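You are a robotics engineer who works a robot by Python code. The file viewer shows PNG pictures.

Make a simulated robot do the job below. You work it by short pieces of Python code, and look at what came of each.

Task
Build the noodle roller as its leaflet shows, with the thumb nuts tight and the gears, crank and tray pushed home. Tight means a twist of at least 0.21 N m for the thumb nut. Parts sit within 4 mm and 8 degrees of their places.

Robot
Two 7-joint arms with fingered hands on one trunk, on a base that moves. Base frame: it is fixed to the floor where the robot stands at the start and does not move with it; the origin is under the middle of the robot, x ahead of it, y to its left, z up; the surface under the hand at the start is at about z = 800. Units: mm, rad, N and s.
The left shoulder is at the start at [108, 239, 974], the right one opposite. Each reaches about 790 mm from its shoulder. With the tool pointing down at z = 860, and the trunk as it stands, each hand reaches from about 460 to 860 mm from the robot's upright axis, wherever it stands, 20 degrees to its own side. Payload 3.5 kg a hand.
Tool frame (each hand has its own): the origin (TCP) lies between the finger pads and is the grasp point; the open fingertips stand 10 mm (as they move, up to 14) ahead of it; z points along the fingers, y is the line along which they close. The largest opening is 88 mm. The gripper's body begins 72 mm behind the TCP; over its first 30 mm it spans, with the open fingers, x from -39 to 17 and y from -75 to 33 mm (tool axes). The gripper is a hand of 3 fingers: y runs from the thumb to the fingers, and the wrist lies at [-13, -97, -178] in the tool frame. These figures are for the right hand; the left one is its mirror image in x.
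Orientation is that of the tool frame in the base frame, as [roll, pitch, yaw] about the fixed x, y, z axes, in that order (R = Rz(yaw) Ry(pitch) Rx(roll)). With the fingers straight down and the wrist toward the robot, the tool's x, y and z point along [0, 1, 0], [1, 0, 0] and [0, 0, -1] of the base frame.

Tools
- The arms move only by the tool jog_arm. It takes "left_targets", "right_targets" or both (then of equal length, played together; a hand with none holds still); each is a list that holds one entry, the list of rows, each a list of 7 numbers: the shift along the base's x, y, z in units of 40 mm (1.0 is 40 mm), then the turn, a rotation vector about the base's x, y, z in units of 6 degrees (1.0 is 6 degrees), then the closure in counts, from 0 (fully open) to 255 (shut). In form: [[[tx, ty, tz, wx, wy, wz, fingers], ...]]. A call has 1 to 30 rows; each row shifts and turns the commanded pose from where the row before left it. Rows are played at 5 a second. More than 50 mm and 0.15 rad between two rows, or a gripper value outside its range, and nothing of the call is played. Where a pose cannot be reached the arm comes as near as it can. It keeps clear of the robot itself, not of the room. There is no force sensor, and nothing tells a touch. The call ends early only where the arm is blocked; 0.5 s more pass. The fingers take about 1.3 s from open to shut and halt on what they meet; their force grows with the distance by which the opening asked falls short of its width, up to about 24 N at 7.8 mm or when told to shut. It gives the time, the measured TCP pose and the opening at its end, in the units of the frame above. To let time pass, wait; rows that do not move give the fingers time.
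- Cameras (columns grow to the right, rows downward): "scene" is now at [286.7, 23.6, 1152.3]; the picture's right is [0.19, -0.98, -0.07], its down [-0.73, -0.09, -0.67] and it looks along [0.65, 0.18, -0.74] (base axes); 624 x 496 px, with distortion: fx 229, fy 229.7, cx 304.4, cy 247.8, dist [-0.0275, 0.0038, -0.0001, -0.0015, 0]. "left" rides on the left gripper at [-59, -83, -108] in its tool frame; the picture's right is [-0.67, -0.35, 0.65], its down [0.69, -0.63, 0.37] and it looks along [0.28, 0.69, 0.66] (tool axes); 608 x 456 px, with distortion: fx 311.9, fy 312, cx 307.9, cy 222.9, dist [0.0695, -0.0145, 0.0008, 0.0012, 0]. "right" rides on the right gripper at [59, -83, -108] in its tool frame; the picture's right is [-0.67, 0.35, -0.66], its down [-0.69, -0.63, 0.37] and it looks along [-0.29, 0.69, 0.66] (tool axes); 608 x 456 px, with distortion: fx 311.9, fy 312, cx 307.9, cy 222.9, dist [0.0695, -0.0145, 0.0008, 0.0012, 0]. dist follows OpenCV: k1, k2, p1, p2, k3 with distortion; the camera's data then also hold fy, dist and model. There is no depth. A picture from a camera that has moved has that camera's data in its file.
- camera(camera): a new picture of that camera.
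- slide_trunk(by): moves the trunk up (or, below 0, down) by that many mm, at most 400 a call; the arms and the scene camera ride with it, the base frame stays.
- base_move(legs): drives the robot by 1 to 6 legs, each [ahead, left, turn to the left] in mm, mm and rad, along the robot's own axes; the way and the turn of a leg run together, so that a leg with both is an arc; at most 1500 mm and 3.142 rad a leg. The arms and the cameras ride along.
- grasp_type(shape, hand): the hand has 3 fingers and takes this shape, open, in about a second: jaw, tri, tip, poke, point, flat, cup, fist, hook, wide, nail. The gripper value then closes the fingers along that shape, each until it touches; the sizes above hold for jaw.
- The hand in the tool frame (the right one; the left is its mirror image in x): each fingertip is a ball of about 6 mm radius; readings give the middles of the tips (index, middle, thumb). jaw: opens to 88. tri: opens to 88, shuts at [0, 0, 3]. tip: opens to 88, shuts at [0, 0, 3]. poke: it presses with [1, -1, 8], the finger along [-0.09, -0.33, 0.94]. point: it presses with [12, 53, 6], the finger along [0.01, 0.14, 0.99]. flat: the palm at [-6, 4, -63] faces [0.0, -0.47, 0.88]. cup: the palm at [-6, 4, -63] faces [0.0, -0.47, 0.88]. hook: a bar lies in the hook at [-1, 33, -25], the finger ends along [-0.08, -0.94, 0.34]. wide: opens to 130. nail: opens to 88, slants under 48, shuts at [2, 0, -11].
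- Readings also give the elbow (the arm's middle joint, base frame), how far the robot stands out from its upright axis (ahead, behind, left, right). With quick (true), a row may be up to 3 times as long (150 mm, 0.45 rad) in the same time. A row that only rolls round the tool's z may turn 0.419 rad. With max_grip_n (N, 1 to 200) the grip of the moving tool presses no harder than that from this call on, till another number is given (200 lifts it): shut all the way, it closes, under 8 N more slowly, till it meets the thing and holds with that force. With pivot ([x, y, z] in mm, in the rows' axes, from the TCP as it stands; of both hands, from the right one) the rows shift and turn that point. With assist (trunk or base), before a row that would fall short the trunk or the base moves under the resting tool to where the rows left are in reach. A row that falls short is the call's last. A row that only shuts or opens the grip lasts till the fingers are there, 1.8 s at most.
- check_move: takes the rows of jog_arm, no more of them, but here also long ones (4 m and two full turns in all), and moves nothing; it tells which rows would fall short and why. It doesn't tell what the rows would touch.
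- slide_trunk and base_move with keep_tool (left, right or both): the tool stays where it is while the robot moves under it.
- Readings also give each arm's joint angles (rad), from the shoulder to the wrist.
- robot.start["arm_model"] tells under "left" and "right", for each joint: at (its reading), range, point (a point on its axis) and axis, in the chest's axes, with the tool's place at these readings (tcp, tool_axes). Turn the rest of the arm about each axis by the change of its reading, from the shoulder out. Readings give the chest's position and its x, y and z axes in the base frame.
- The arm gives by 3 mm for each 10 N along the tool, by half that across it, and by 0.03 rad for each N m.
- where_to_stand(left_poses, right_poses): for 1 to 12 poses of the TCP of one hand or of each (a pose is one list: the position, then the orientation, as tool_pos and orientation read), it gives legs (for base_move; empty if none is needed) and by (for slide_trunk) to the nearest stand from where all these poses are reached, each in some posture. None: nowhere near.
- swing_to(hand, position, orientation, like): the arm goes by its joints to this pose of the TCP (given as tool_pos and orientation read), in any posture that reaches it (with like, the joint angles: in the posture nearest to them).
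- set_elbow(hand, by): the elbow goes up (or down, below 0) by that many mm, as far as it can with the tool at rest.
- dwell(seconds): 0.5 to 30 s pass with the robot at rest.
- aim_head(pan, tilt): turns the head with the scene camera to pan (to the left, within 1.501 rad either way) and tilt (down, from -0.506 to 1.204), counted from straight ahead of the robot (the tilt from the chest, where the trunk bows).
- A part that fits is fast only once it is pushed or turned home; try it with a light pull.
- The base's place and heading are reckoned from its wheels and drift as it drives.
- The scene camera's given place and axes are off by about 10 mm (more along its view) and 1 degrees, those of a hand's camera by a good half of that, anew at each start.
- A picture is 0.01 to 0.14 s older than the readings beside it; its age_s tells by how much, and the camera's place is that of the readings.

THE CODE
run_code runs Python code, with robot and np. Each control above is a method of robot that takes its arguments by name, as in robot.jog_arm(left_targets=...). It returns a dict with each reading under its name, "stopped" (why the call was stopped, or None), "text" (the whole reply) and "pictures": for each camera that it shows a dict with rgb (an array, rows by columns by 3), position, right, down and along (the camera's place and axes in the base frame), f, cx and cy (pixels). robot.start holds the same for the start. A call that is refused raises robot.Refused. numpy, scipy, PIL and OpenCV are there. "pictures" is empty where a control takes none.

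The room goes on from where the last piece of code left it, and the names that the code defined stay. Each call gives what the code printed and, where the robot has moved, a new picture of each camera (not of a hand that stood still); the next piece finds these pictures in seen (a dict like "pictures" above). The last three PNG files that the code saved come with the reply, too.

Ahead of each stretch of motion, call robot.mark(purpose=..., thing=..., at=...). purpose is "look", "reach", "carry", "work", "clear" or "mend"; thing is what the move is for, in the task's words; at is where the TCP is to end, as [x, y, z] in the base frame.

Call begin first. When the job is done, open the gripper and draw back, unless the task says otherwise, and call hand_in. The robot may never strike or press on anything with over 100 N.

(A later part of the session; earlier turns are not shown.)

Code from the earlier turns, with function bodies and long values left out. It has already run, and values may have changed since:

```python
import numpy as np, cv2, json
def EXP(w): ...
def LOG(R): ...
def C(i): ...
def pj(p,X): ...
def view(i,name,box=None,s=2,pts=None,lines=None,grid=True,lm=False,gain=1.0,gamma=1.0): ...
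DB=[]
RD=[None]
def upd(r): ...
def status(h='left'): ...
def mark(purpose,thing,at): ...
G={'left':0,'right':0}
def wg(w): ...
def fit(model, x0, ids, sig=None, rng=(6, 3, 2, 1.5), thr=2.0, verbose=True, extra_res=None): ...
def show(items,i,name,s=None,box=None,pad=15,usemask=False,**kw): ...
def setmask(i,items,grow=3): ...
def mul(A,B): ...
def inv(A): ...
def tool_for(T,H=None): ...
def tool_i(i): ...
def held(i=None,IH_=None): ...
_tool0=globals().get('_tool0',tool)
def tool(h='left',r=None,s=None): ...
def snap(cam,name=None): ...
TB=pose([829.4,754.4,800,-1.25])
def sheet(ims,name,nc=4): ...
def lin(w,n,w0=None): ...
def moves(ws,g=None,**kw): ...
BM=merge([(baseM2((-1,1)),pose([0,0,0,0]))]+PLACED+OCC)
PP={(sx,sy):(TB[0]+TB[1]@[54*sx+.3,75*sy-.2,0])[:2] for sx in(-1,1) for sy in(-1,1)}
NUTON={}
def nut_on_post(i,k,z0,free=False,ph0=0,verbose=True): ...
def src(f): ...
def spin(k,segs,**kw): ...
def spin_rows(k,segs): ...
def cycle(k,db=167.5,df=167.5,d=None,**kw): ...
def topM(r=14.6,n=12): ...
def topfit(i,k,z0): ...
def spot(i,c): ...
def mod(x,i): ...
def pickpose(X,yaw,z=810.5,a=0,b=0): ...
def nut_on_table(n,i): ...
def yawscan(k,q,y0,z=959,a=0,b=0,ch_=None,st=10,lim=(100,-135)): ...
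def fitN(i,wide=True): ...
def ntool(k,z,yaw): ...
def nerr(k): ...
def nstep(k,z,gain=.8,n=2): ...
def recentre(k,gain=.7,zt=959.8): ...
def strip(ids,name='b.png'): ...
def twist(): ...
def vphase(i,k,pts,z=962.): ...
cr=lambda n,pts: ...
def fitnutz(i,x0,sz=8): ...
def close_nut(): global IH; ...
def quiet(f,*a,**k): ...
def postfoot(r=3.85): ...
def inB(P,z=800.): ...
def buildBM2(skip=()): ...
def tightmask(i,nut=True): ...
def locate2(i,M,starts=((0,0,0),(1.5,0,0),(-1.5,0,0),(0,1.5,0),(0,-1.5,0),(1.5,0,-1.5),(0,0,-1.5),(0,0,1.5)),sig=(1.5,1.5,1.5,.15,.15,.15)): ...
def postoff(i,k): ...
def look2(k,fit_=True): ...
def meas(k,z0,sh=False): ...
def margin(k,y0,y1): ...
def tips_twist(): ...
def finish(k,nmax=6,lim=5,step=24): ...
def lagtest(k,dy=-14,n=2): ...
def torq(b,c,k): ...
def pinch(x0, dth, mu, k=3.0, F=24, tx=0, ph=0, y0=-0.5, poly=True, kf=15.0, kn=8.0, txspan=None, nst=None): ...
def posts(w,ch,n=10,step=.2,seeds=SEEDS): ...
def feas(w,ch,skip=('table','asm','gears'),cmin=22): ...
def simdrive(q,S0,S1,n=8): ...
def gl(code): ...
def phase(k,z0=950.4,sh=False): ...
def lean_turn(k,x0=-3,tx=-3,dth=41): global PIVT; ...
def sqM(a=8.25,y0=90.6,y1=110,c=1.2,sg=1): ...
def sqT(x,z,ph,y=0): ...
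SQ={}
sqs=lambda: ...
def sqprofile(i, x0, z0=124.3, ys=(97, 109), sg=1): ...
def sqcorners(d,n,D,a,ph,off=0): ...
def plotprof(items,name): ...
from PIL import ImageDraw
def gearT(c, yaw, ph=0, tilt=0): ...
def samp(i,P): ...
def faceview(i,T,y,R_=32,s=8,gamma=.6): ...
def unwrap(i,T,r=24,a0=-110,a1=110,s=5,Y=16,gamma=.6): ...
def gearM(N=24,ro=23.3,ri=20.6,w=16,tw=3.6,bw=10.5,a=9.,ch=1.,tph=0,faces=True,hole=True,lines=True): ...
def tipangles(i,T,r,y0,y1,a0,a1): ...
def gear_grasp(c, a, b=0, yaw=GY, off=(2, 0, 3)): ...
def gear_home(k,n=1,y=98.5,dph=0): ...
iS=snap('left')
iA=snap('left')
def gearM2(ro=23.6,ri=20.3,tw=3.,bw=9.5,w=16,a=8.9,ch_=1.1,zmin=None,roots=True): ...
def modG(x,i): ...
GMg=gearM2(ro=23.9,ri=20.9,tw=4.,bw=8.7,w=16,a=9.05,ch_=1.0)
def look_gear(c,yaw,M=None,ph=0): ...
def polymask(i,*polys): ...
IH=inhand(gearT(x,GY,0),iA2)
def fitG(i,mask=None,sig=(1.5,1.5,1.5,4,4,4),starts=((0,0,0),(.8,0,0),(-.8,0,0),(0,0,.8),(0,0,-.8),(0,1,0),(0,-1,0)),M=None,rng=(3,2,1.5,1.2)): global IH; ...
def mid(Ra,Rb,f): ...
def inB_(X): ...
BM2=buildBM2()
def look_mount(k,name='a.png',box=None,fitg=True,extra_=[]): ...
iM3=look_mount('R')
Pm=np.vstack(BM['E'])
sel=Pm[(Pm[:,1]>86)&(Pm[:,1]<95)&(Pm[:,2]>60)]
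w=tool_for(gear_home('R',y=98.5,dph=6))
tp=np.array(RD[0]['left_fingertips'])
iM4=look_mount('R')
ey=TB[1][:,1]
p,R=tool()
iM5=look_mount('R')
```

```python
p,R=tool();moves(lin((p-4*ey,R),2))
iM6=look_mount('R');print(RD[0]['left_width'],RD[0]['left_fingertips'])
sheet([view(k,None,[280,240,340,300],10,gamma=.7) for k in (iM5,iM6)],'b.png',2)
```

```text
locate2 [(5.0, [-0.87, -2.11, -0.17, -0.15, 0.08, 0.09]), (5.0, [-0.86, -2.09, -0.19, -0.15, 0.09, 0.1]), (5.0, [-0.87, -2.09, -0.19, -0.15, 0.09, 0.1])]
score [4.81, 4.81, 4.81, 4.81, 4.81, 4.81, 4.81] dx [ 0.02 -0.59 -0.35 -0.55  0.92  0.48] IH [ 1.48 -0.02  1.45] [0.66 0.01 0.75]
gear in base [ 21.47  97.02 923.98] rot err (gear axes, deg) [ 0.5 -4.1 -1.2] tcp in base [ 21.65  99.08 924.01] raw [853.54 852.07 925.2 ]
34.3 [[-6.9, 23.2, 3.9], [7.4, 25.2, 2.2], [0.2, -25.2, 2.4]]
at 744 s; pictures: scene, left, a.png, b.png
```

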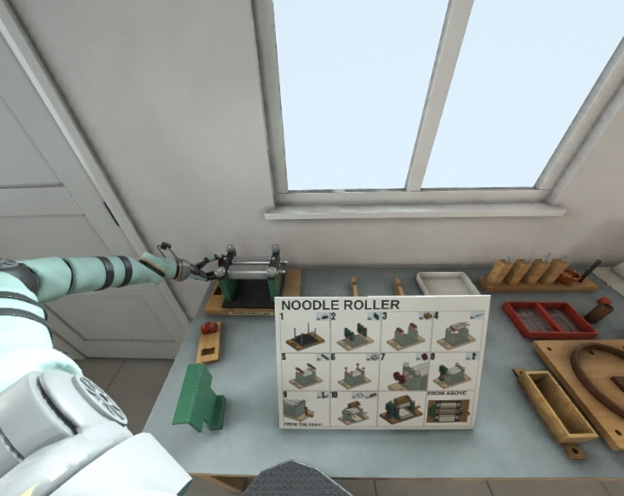

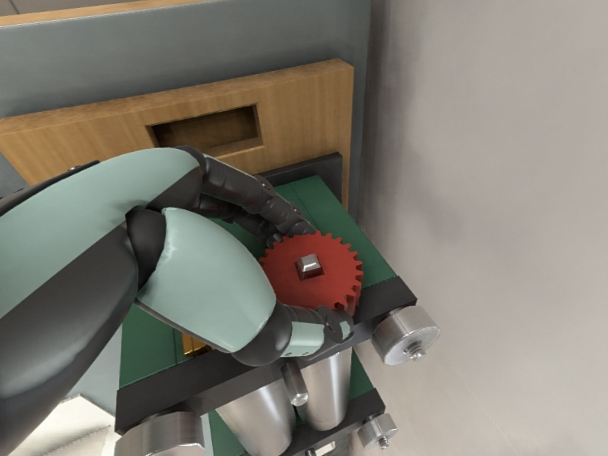

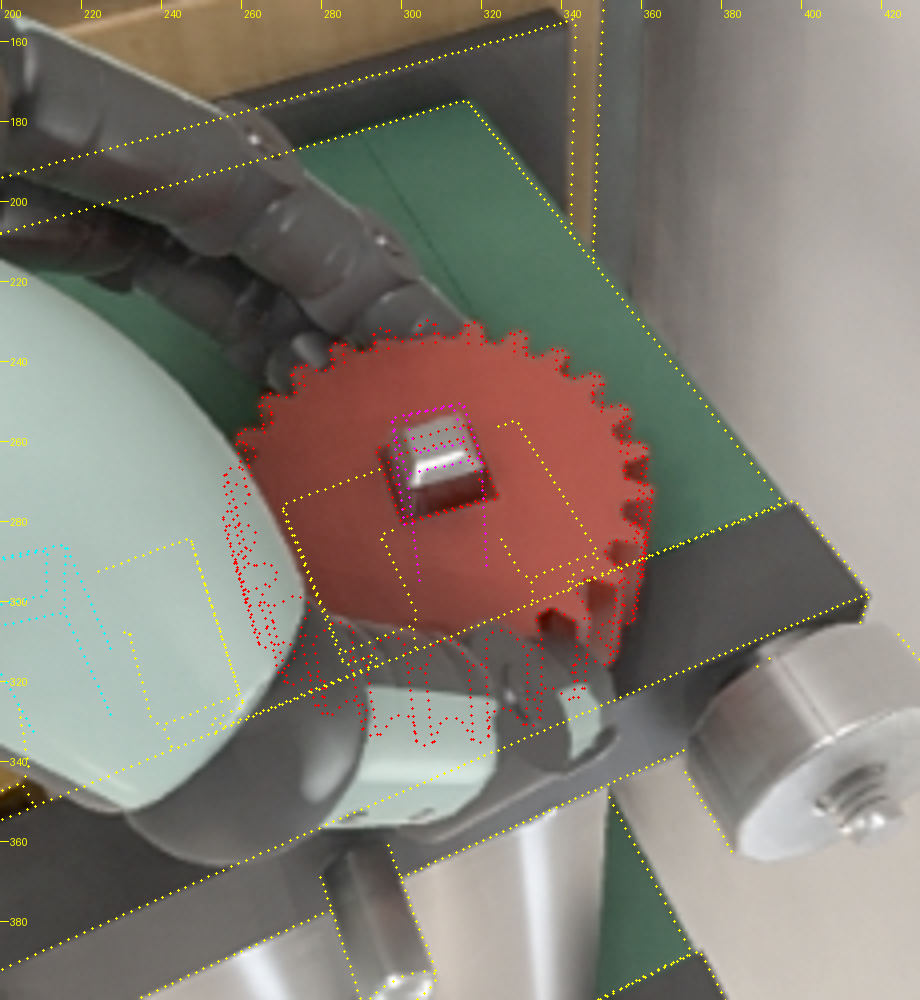

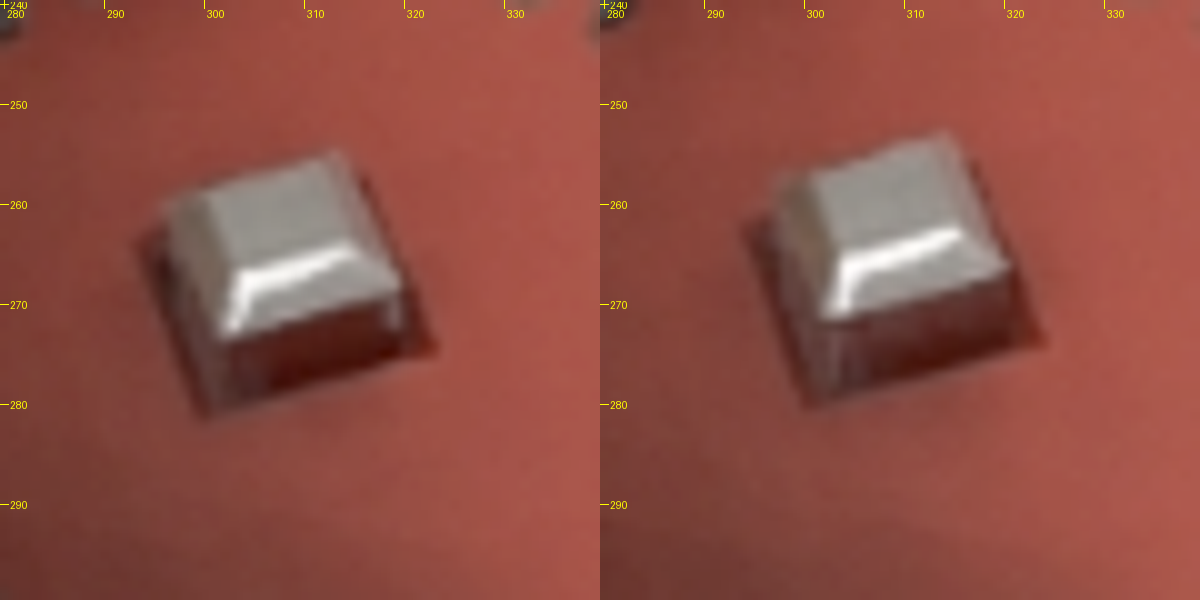

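```python
def sqtip(i,k,ph):
    x=SQ[k];ms=DB[i].pop('mask',None)
    def md(z,kk):
        M=sqM(8.15,y0=106.5,y1=112.5,c=1.4);return M,sqT(z[0],z[1],z[2],z[3])
    z=fit(md,[x[0],x[1],ph,-1.0],[i],sig=[.3,.15,2,2],rng=(2,1.5,1.2),verbose=False);DB[i]['mask']=ms;return z
for i in (iM4,iM5,iM6):
    z=sqtip(i,'R',-4.5);print(z,'tip',112.5+z[3])
p,R=tool();moves(lin((p+7*ey,R),2))
r=upd(robot.jog_arm(left_targets=[[[0,0,0,0,0,0,wg(28)]]],max_grip_n=3));status()
iM7=look_mount('R',name='b.png')
p,R=tool();moves(lin((p+4*ey,R),3))
iM8=look_mount('R')
sheet([view(k,None,[280,240,340,300],8,gamma=.7) for k in (iM6,iM7,iM8)],'c.png',3)
```

```text
[ 21.96 124.32  -4.72  -1.88] tip 110.61663130903443
[ 21.78 124.3   -4.54  -1.23] tip 111.26627365334896
[ 21.71 124.3   -4.92  -2.15] tip 110.34786601967961
left tcp [853.5  854.33 924.  ] ang [129.46  -1.83  90.73] w 36.2 q [0.08, 1.571, -0.686, 1.325, -0.089, 0.571, -2.0] elb [ 498. 1009. 1192.] rob [167.39 575.15 -30.31] tr [-287.0, 167.0] t 745.5  
locate2 [(4.98, [-0.53, -2.95, -0.89, -0.09, 0.06, 0.13]), (4.75, [-0.96, -2.68, -0.07, -0.15, 0.07, 0.08]), (4.16, [-0.29, -2.35, 2.33, -0.3, 0.17, 0.22])]
score [4.81, 4.81, 4.81, 4.81, 4.82, 4.82, 4.82] dx [-0.55  0.55  0.04  0.72 -1.33 -2.45] IH [ 1.9  -0.56  1.81] [ 0.62 -0.01  0.78]
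gear in base [ 21.97  98.4  924.1 ] rot err (gear axes, deg) [-2.  -5.5 -0.2] tcp in base [ 22.26 101.02 923.58] raw [853.5  854.33 924.  ]
locate2 [(5.1, [-0.61, -3.02, 0.38, -0.08, 0.11, 0.09]), (3.64, [0.39, 0.25, -0.51, 0.48, -0.12, 0.11]), (3.61, [-0.13, -0.15, -0.2, 0.4, 0.03, 0.19])]
score [4.96, 4.96, 4.96, 4.96, 4.96, 4.96, 4.97] dx [ 0.27  0.38  0.44  0.12  1.01 -1.3 ] IH [ 2.47 -0.27  1.84] [ 0.61 -0.01  0.79]
gear in base [ 21.75 100.02 924.37] rot err (gear axes, deg) [-3.2 -4.5 -0. ] tcp in base [ 22.44 103.03 924.14] raw [854.66 856.44 924.7 ]
at 747 s; pictures: scene, left, b.png, a.png, c.png
```

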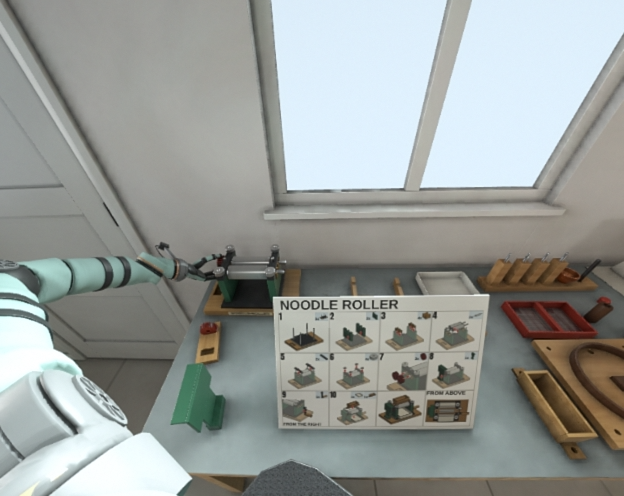

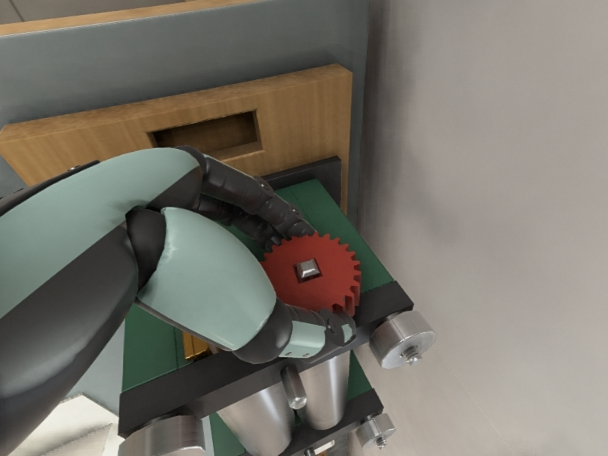

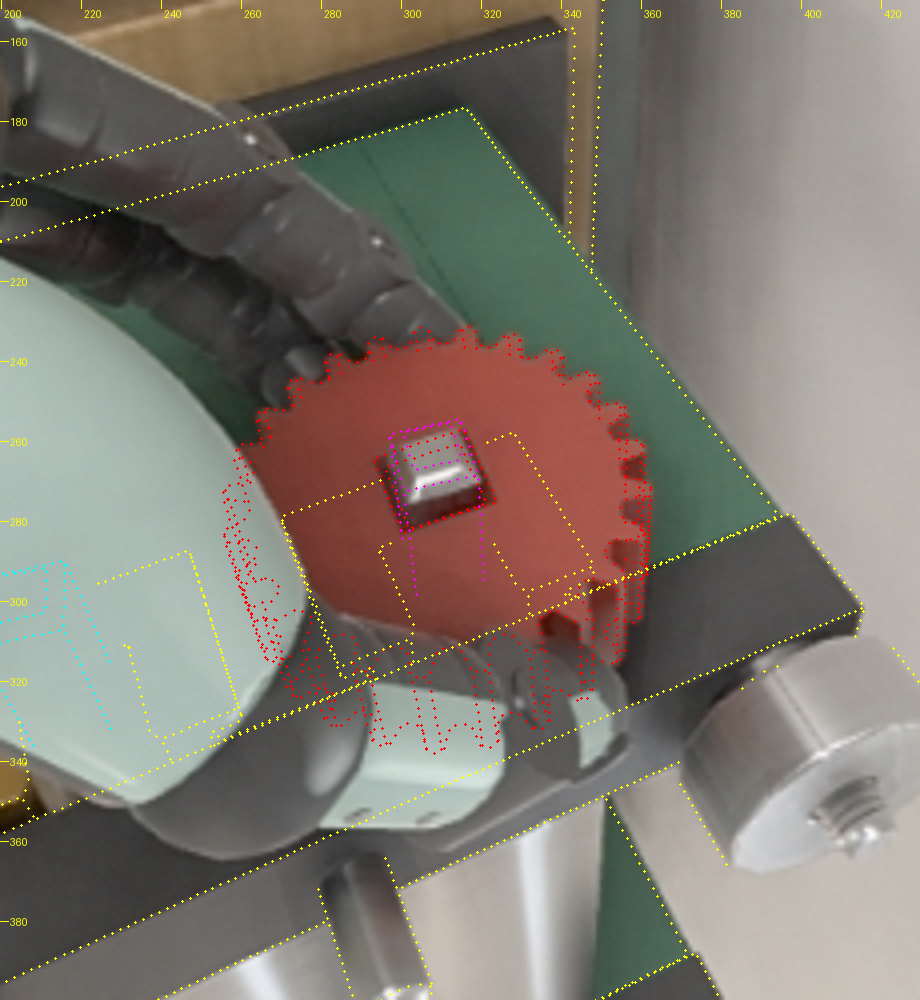

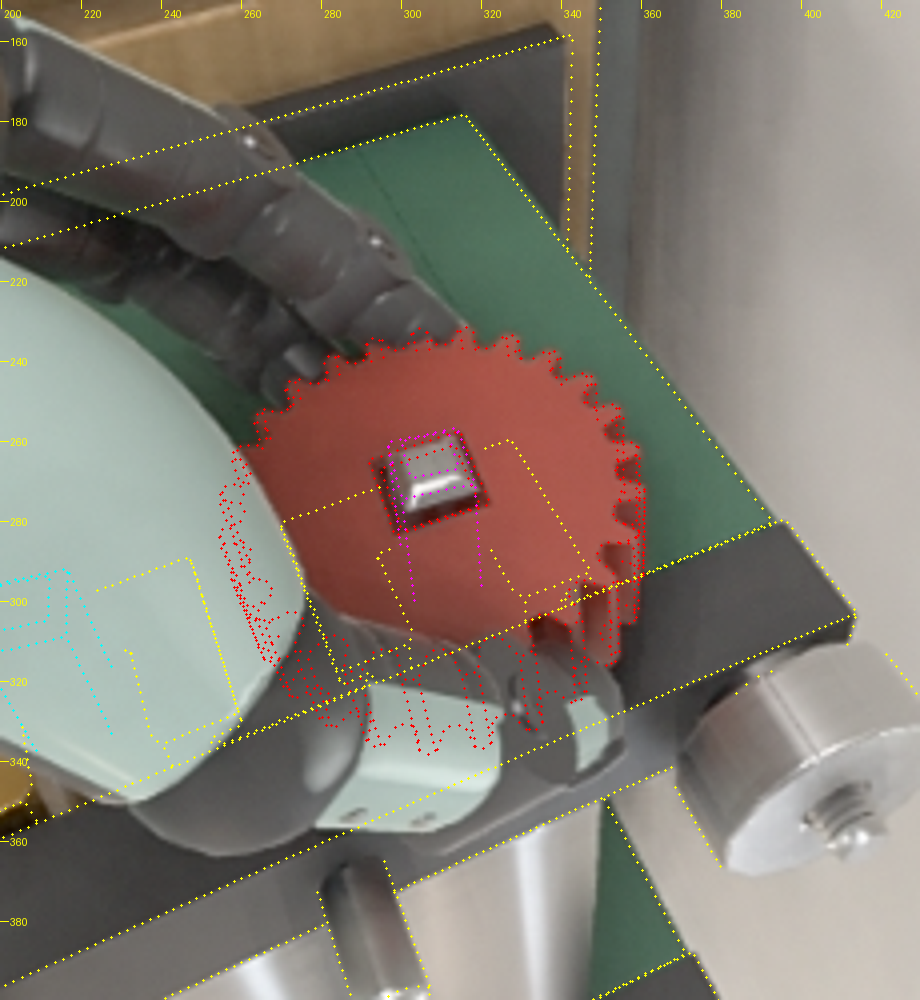

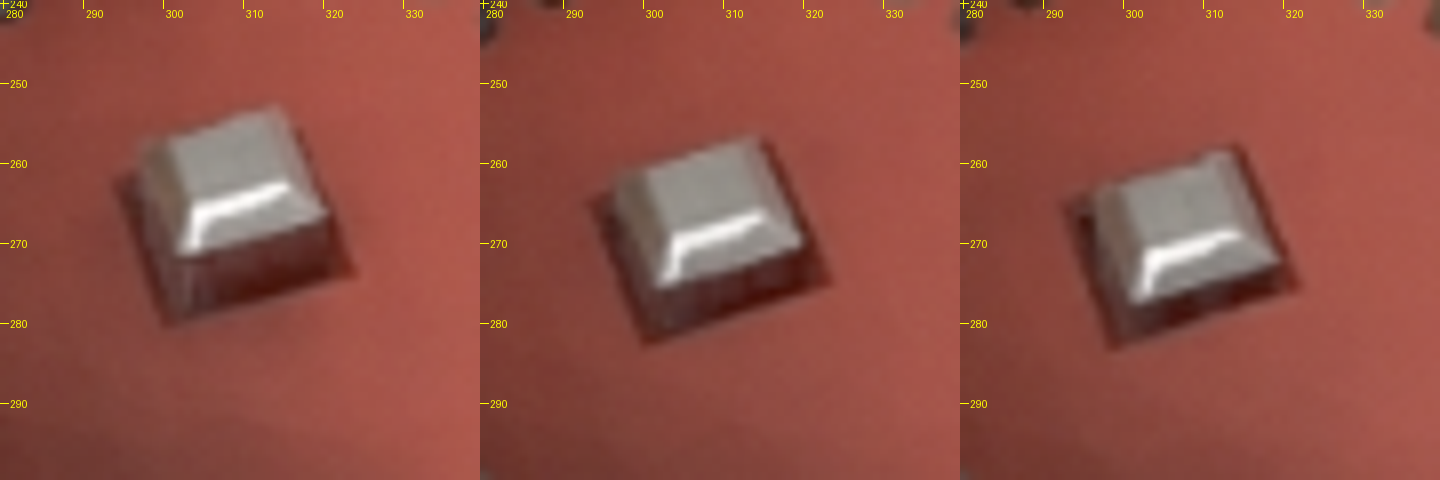

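```python
def showtips2(i,box,s=8):
    t,R=tool_i(i);p=C(i);im=view(i,None,box,s,gamma=.6);dr=ImageDraw.Draw(im)
    for tp in DB[i]['rd']['left_fingertips']:
        X=t+R@np.array(tp);u=pj(p,X[None])[0];r_=p['f']*6/np.linalg.norm(X-p['position']);a,b=(u[0]-box[0]+.5)*s,(u[1]-box[1]+.5)*s
        dr.ellipse([a-r_*s,b-r_*s,a+r_*s,b+r_*s],outline='yellow')
    return im
sheet([showtips2(iS,[255,195,375,375],5),showtips2(iA,[255,195,375,375],5),showtips2(iM6,[255,195,375,375],5)],'a.png',3)
for i in (iM3,iM4,iM5,iM6,iM7,iM8):
    t,R=tool_i(i);print([inB_(t+R@np.array(tp)).round(1).tolist() for tp in DB[i]['rd']['left_fingertips']],DB[i]['rd']['left_width'])
j=snap('scene');view(j,'b.png',[190,240,250,295],16,gamma=.6)
```

```text
[[31.1, 112.7, 900.9], [20.6, 103.6, 898.7], [19.6, 109.3, 949.4]] 36.9
[[28.9, 102.7, 900.4], [17.6, 93.7, 899.5], [23.0, 99.6, 949.2]] 33.4
[[28.7, 101.0, 900.2], [18.2, 92.4, 899.1], [22.8, 97.7, 949.0]] 33.7
[[30.2, 101.0, 901.1], [18.4, 93.0, 898.6], [22.2, 96.7, 949.2]] 34.3
[[29.8, 103.5, 899.2], [18.6, 92.9, 898.9], [24.4, 99.8, 949.6]] 36.2
[[29.6, 103.2, 899.3], [18.2, 93.8, 899.1], [23.2, 101.3, 950.5]] 37.2
at 747 s; pictures: a.png, b.png
```

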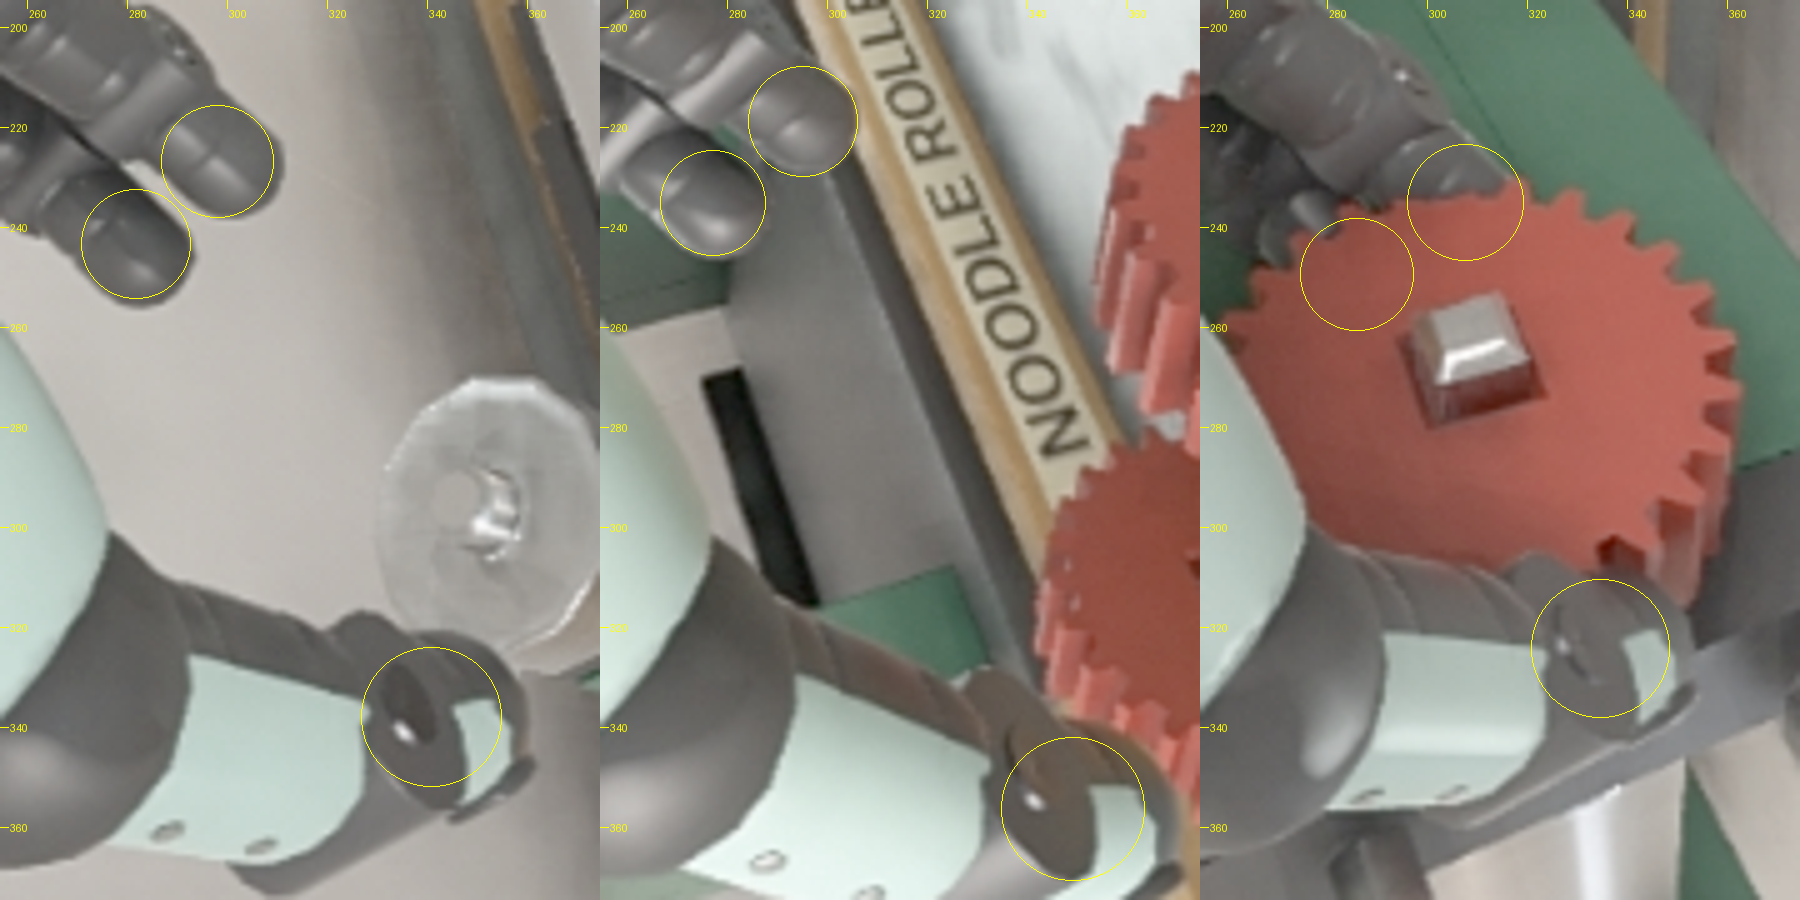

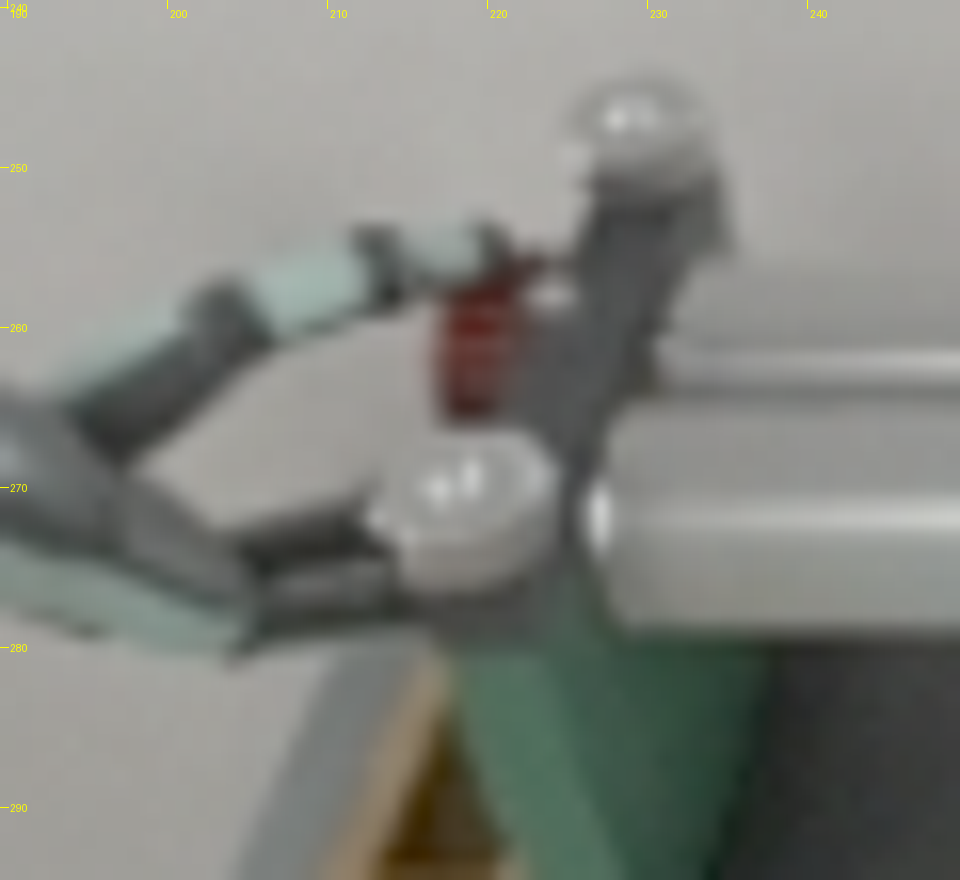

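```python
mark('mend','gear',tool()[0])
p,R=tool()
r=upd(robot.jog_arm(left_targets=[[[0,0,0,0,0,0,wg(47)]]],max_grip_n=12));G['left']=wg(47)
p1,R1=tool();moves(lin((p1+3.7*ey,R1),1))
r=upd(robot.jog_arm(left_targets=[[[0,0,0,0,0,0,wg(28)],[0,0,0,0,0,0,wg(28)]]],max_grip_n=12));G['left']=wg(28)
IH=mul((-(R.T@ey)*3.7,np.eye(3)),IH)
iN=look_mount('R')
def tipsB(i):
    t,R=tool_i(i);print([inB_(t+R@np.array(tp)).round(1).tolist() for tp in DB[i]['rd']['left_fingertips']],DB[i]['rd']['left_width'])
tipsB(iN)
```

```text
locate2 [(4.95, [-0.59, -3.54, 0.44, -0.13, 0.08, 0.04]), (3.47, [0.26, -0.07, -0.51, 0.46, -0.05, 0.18]), (3.15, [0.59, -1.4, -1.56, -0.26, 0.03, -0.11])]
score [4.54, 4.54, 4.53, 4.42, 4.54, 4.54, 4.54] dx [ 0.54 -0.67 -0.3   1.21  3.83  1.32] IH [4.21 0.23 4.33] [ 0.63 -0.03  0.78]
gear in base [ 21.74 100.97 923.46] rot err (gear axes, deg) [-2.  -0.7  1.1] tcp in base [ 22.12 106.99 923.74] raw [853.23 859.39 925.5 ]
[[29.4, 108.6, 898.9], [18.5, 98.4, 898.2], [22.6, 105.6, 948.8]] 38.4
at 750 s; pictures: scene, left, a.png
```

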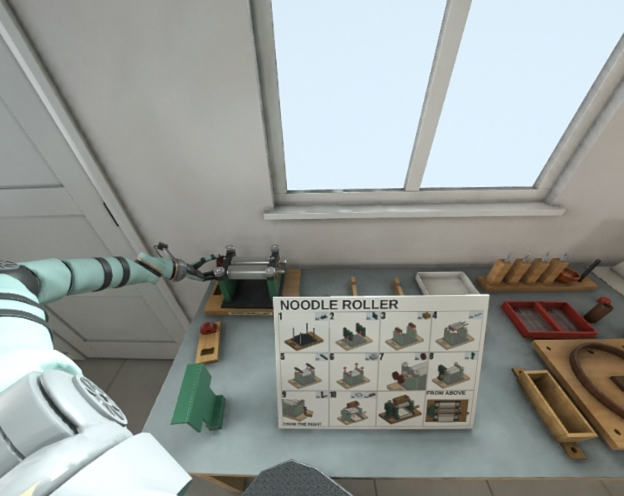

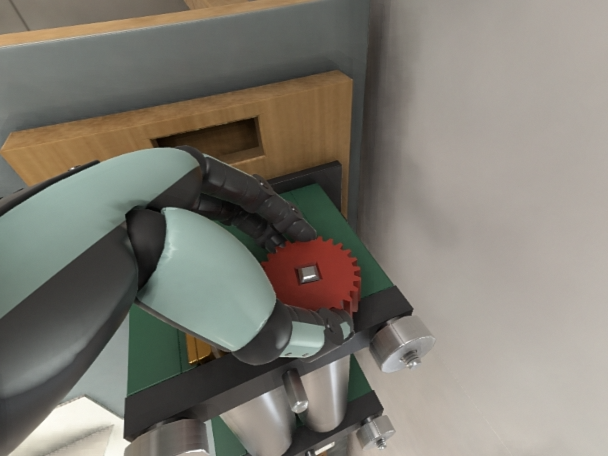

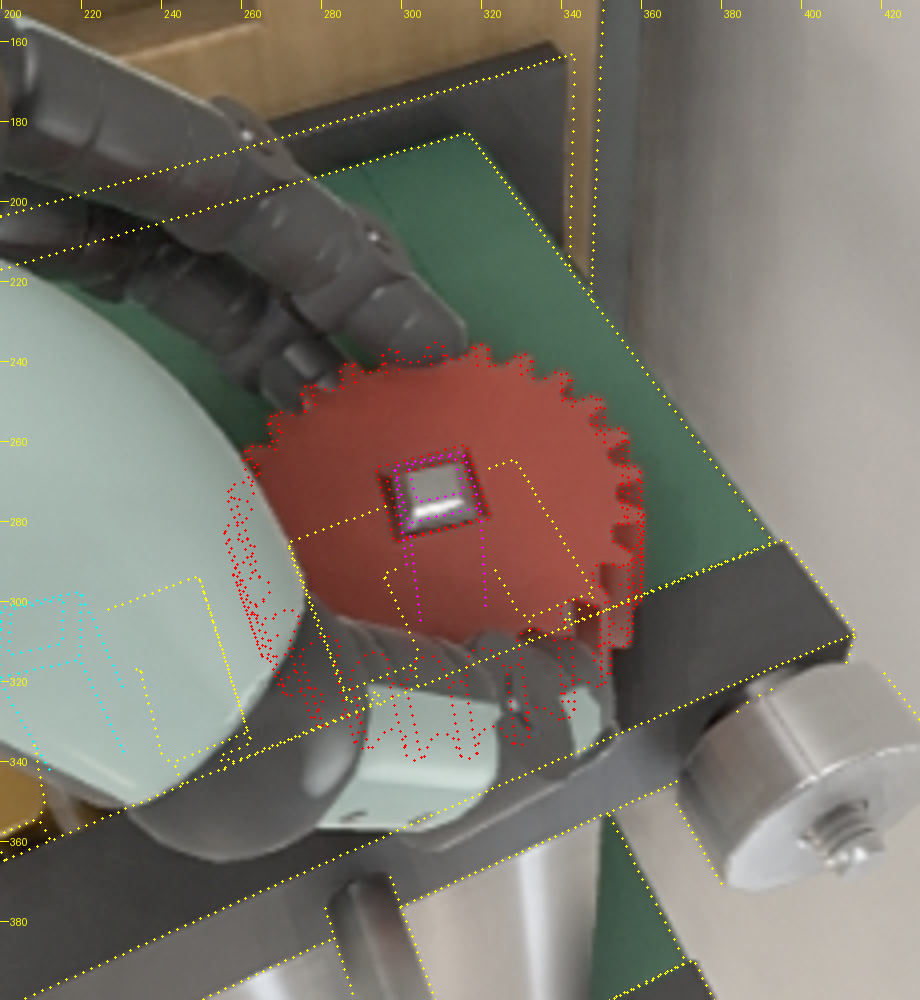

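```python
mark('work','gear',tool()[0]-ey*4.5)
p,R=tool();c=held()[0];Rq=EXP(ey*np.radians(4));w=(c+Rq@(p-c)-4.5*ey,Rq@R)
moves(lin(w,2),g=wg(28),max_grip_n=22)
iN2=look_mount('R',name='b.png');tipsB(iN2)
p,R=tool();moves(lin((p-4*ey,R),2))
iN3=look_mount('R');tipsB(iN3)
sheet([view(k,None,[280,245,340,305],8,gamma=.7) for k in (iM6,iN2,iN3)],'c.png',3)
```

```text
locate2 [(4.9, [-0.26, -2.76, -1.01, -0.05, 0.13, 0.21]), (4.67, [-0.85, -2.57, -0.2, -0.12, 0.14, 0.09]), (4.08, [0.15, -2.41, 2.09, -0.31, 0.12, 0.23])]
score [4.41, 4.41, 4.41, 4.41, 4.41, 4.41, 4.41] dx [ 0.41 -0.14 -0.32  0.64 -0.44  1.16] IH [3.85 0.6  4.46] [ 0.64 -0.04  0.77]
gear in base [ 21.61  97.07 923.64] rot err (gear axes, deg) [-0.9 -4.8  1.3] tcp in base [ 21.65 102.94 924.33] raw [852.84 855.59 926.4 ]
[[27.0, 103.5, 899.4], [17.0, 94.2, 899.2], [24.2, 101.2, 948.7]] 33.2
locate2 [(4.93, [-0.6, -3.12, 0.05, -0.08, 0.12, 0.18]), (3.5, [0.13, 0.18, -0.72, 0.47, -0.1, 0.15]), (3.2, [0.75, 0.38, 0.06, 0.43, -0.2, 0.16])]
score [4.45, 4.45, 4.45, 4.44, 4.45, 4.45, 4.45] dx [ 0.01 -0.52 -0.23 -0.17 -0.79  0.1 ] IH [3.33 0.61 4.21] [ 0.64 -0.04  0.77]
gear in base [ 21.72  96.64 923.54] rot err (gear axes, deg) [-0.8 -5.6  0.9] tcp in base [ 21.53 101.99 924.25] raw [853.16 854.19 924.6 ]
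[[25.8, 103.2, 899.3], [16.9, 93.4, 899.1], [24.1, 100.2, 948.6]] 34.1
at 752 s; pictures: scene, left, b.png, a.png, c.png
```

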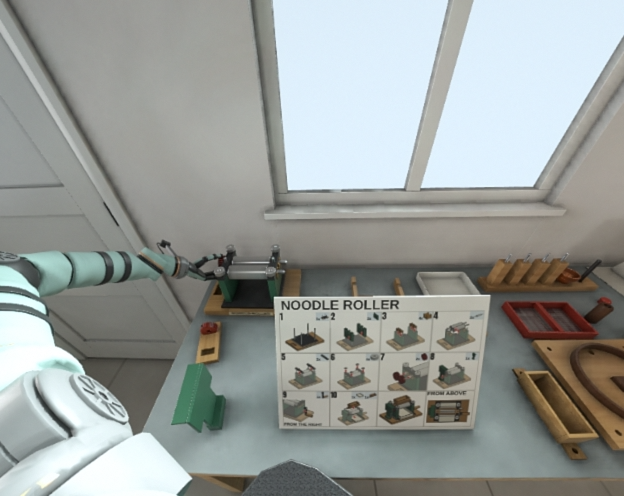

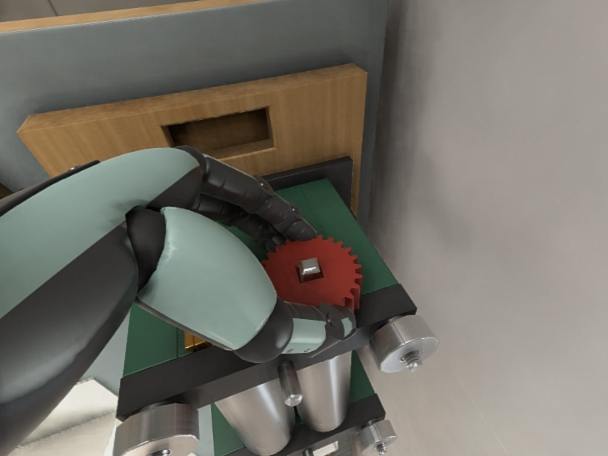

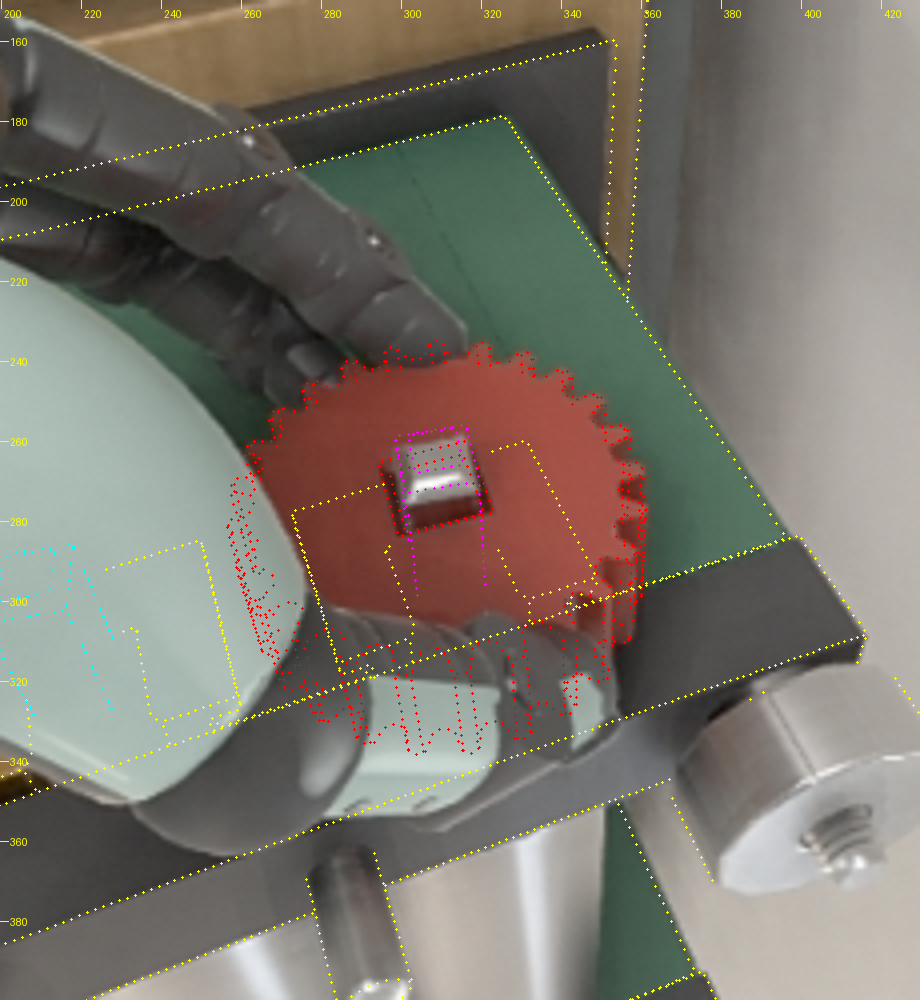

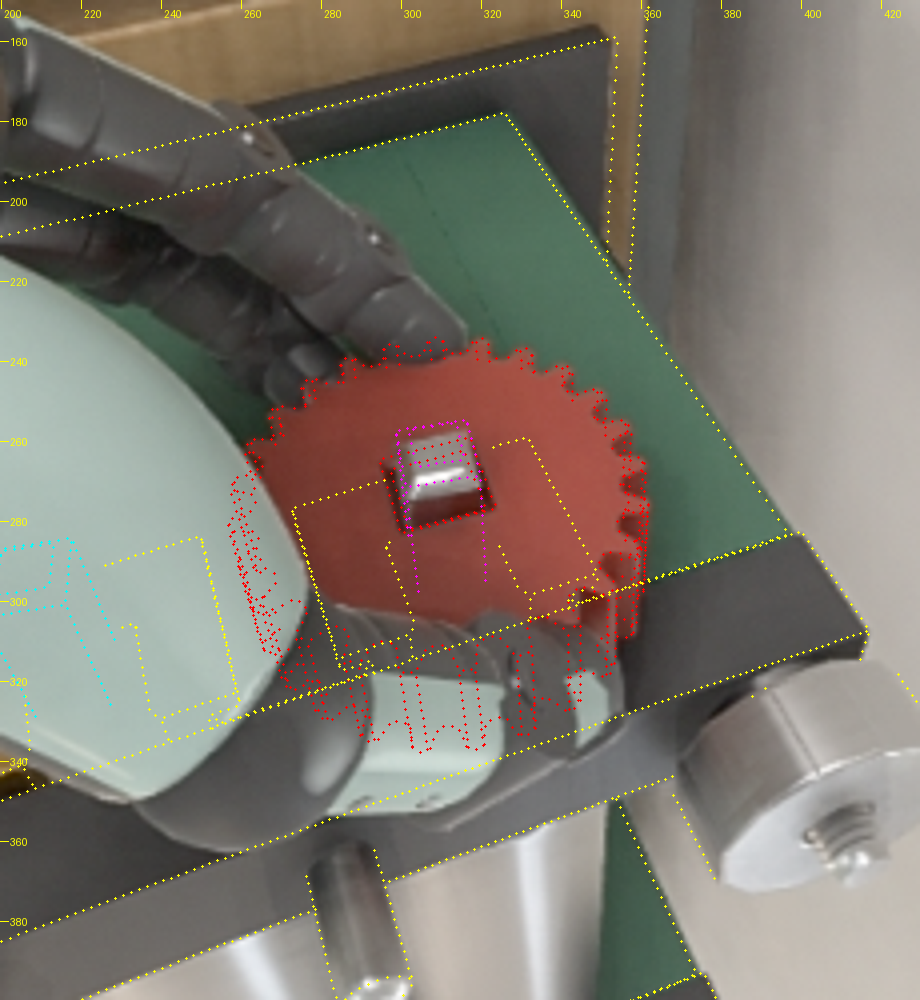

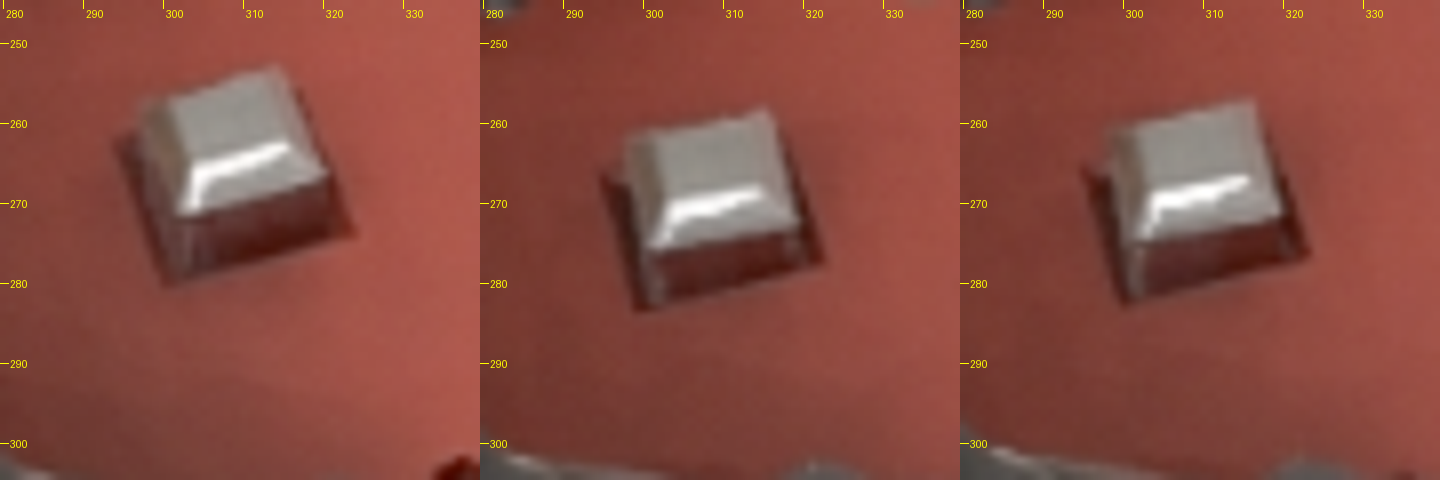

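```python
p,R=tool();moves(lin((p-4*ey,R),2))
iN4=look_mount('R',name='b.png');tipsB(iN4)
p,R=tool();moves(lin((p+9*ey,R),4))
iN5=look_mount('R');tipsB(iN5)
sheet([view(k,None,[280,245,340,305],8,gamma=.7) for k in (iN3,iN4,iN5)],'c.png',3)
```

```text
locate2 [(4.77, [-0.17, -3.02, 0.47, -0.07, 0.0, 0.07]), (3.58, [0.35, 0.26, -0.37, 0.51, -0.17, 0.04]), (3.31, [0.61, -1.03, -0.95, -0.39, -0.01, -0.05])]
score [2.19, 2.22, 2.22, 2.1, 2.43, 2.15, 2.23] dx [ 0.23 -0.58 -0.74  2.49 -1.04 -0.46] IH [2.38 0.78 4.25] [ 0.64 -0.08  0.77]
gear in base [ 19.36  95.73 923.61] rot err (gear axes, deg) [-1.3 -6.7  3.5] tcp in base [ 18.42 100.5  924.5 ] raw [849.03 853.02 926.2 ]
[[25.3, 102.5, 898.5], [10.9, 92.3, 900.1], [22.2, 99.6, 949.9]] 35.3
locate2 [(4.99, [-0.84, -3.02, 0.2, -0.19, 0.04, 0.04]), (4.16, [-0.28, -1.58, -0.62, 0.12, -0.04, 0.1]), (3.66, [-0.14, 0.3, -0.85, 0.44, -0.12, 0.01])]
score [3.01, 3.02, 2.89, 2.68, 3.36, 2.88, 3.02] dx [ 0.45 -0.09 -1.44 -0.61  0.39 -2.16] IH [1.21 1.12 5.15] [ 0.61 -0.07  0.79]
gear in base [ 23.    97.47 923.57] rot err (gear axes, deg) [-3.3 -6.6  3.3] tcp in base [ 20.63 102.17 924.81] raw [851.56 854.84 925.9 ]
[[25.7, 103.1, 901.5], [15.2, 92.9, 901.7], [21.9, 100.0, 945.2]] 30.0
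at 754 s; pictures: scene, left, b.png, a.png, c.png
```

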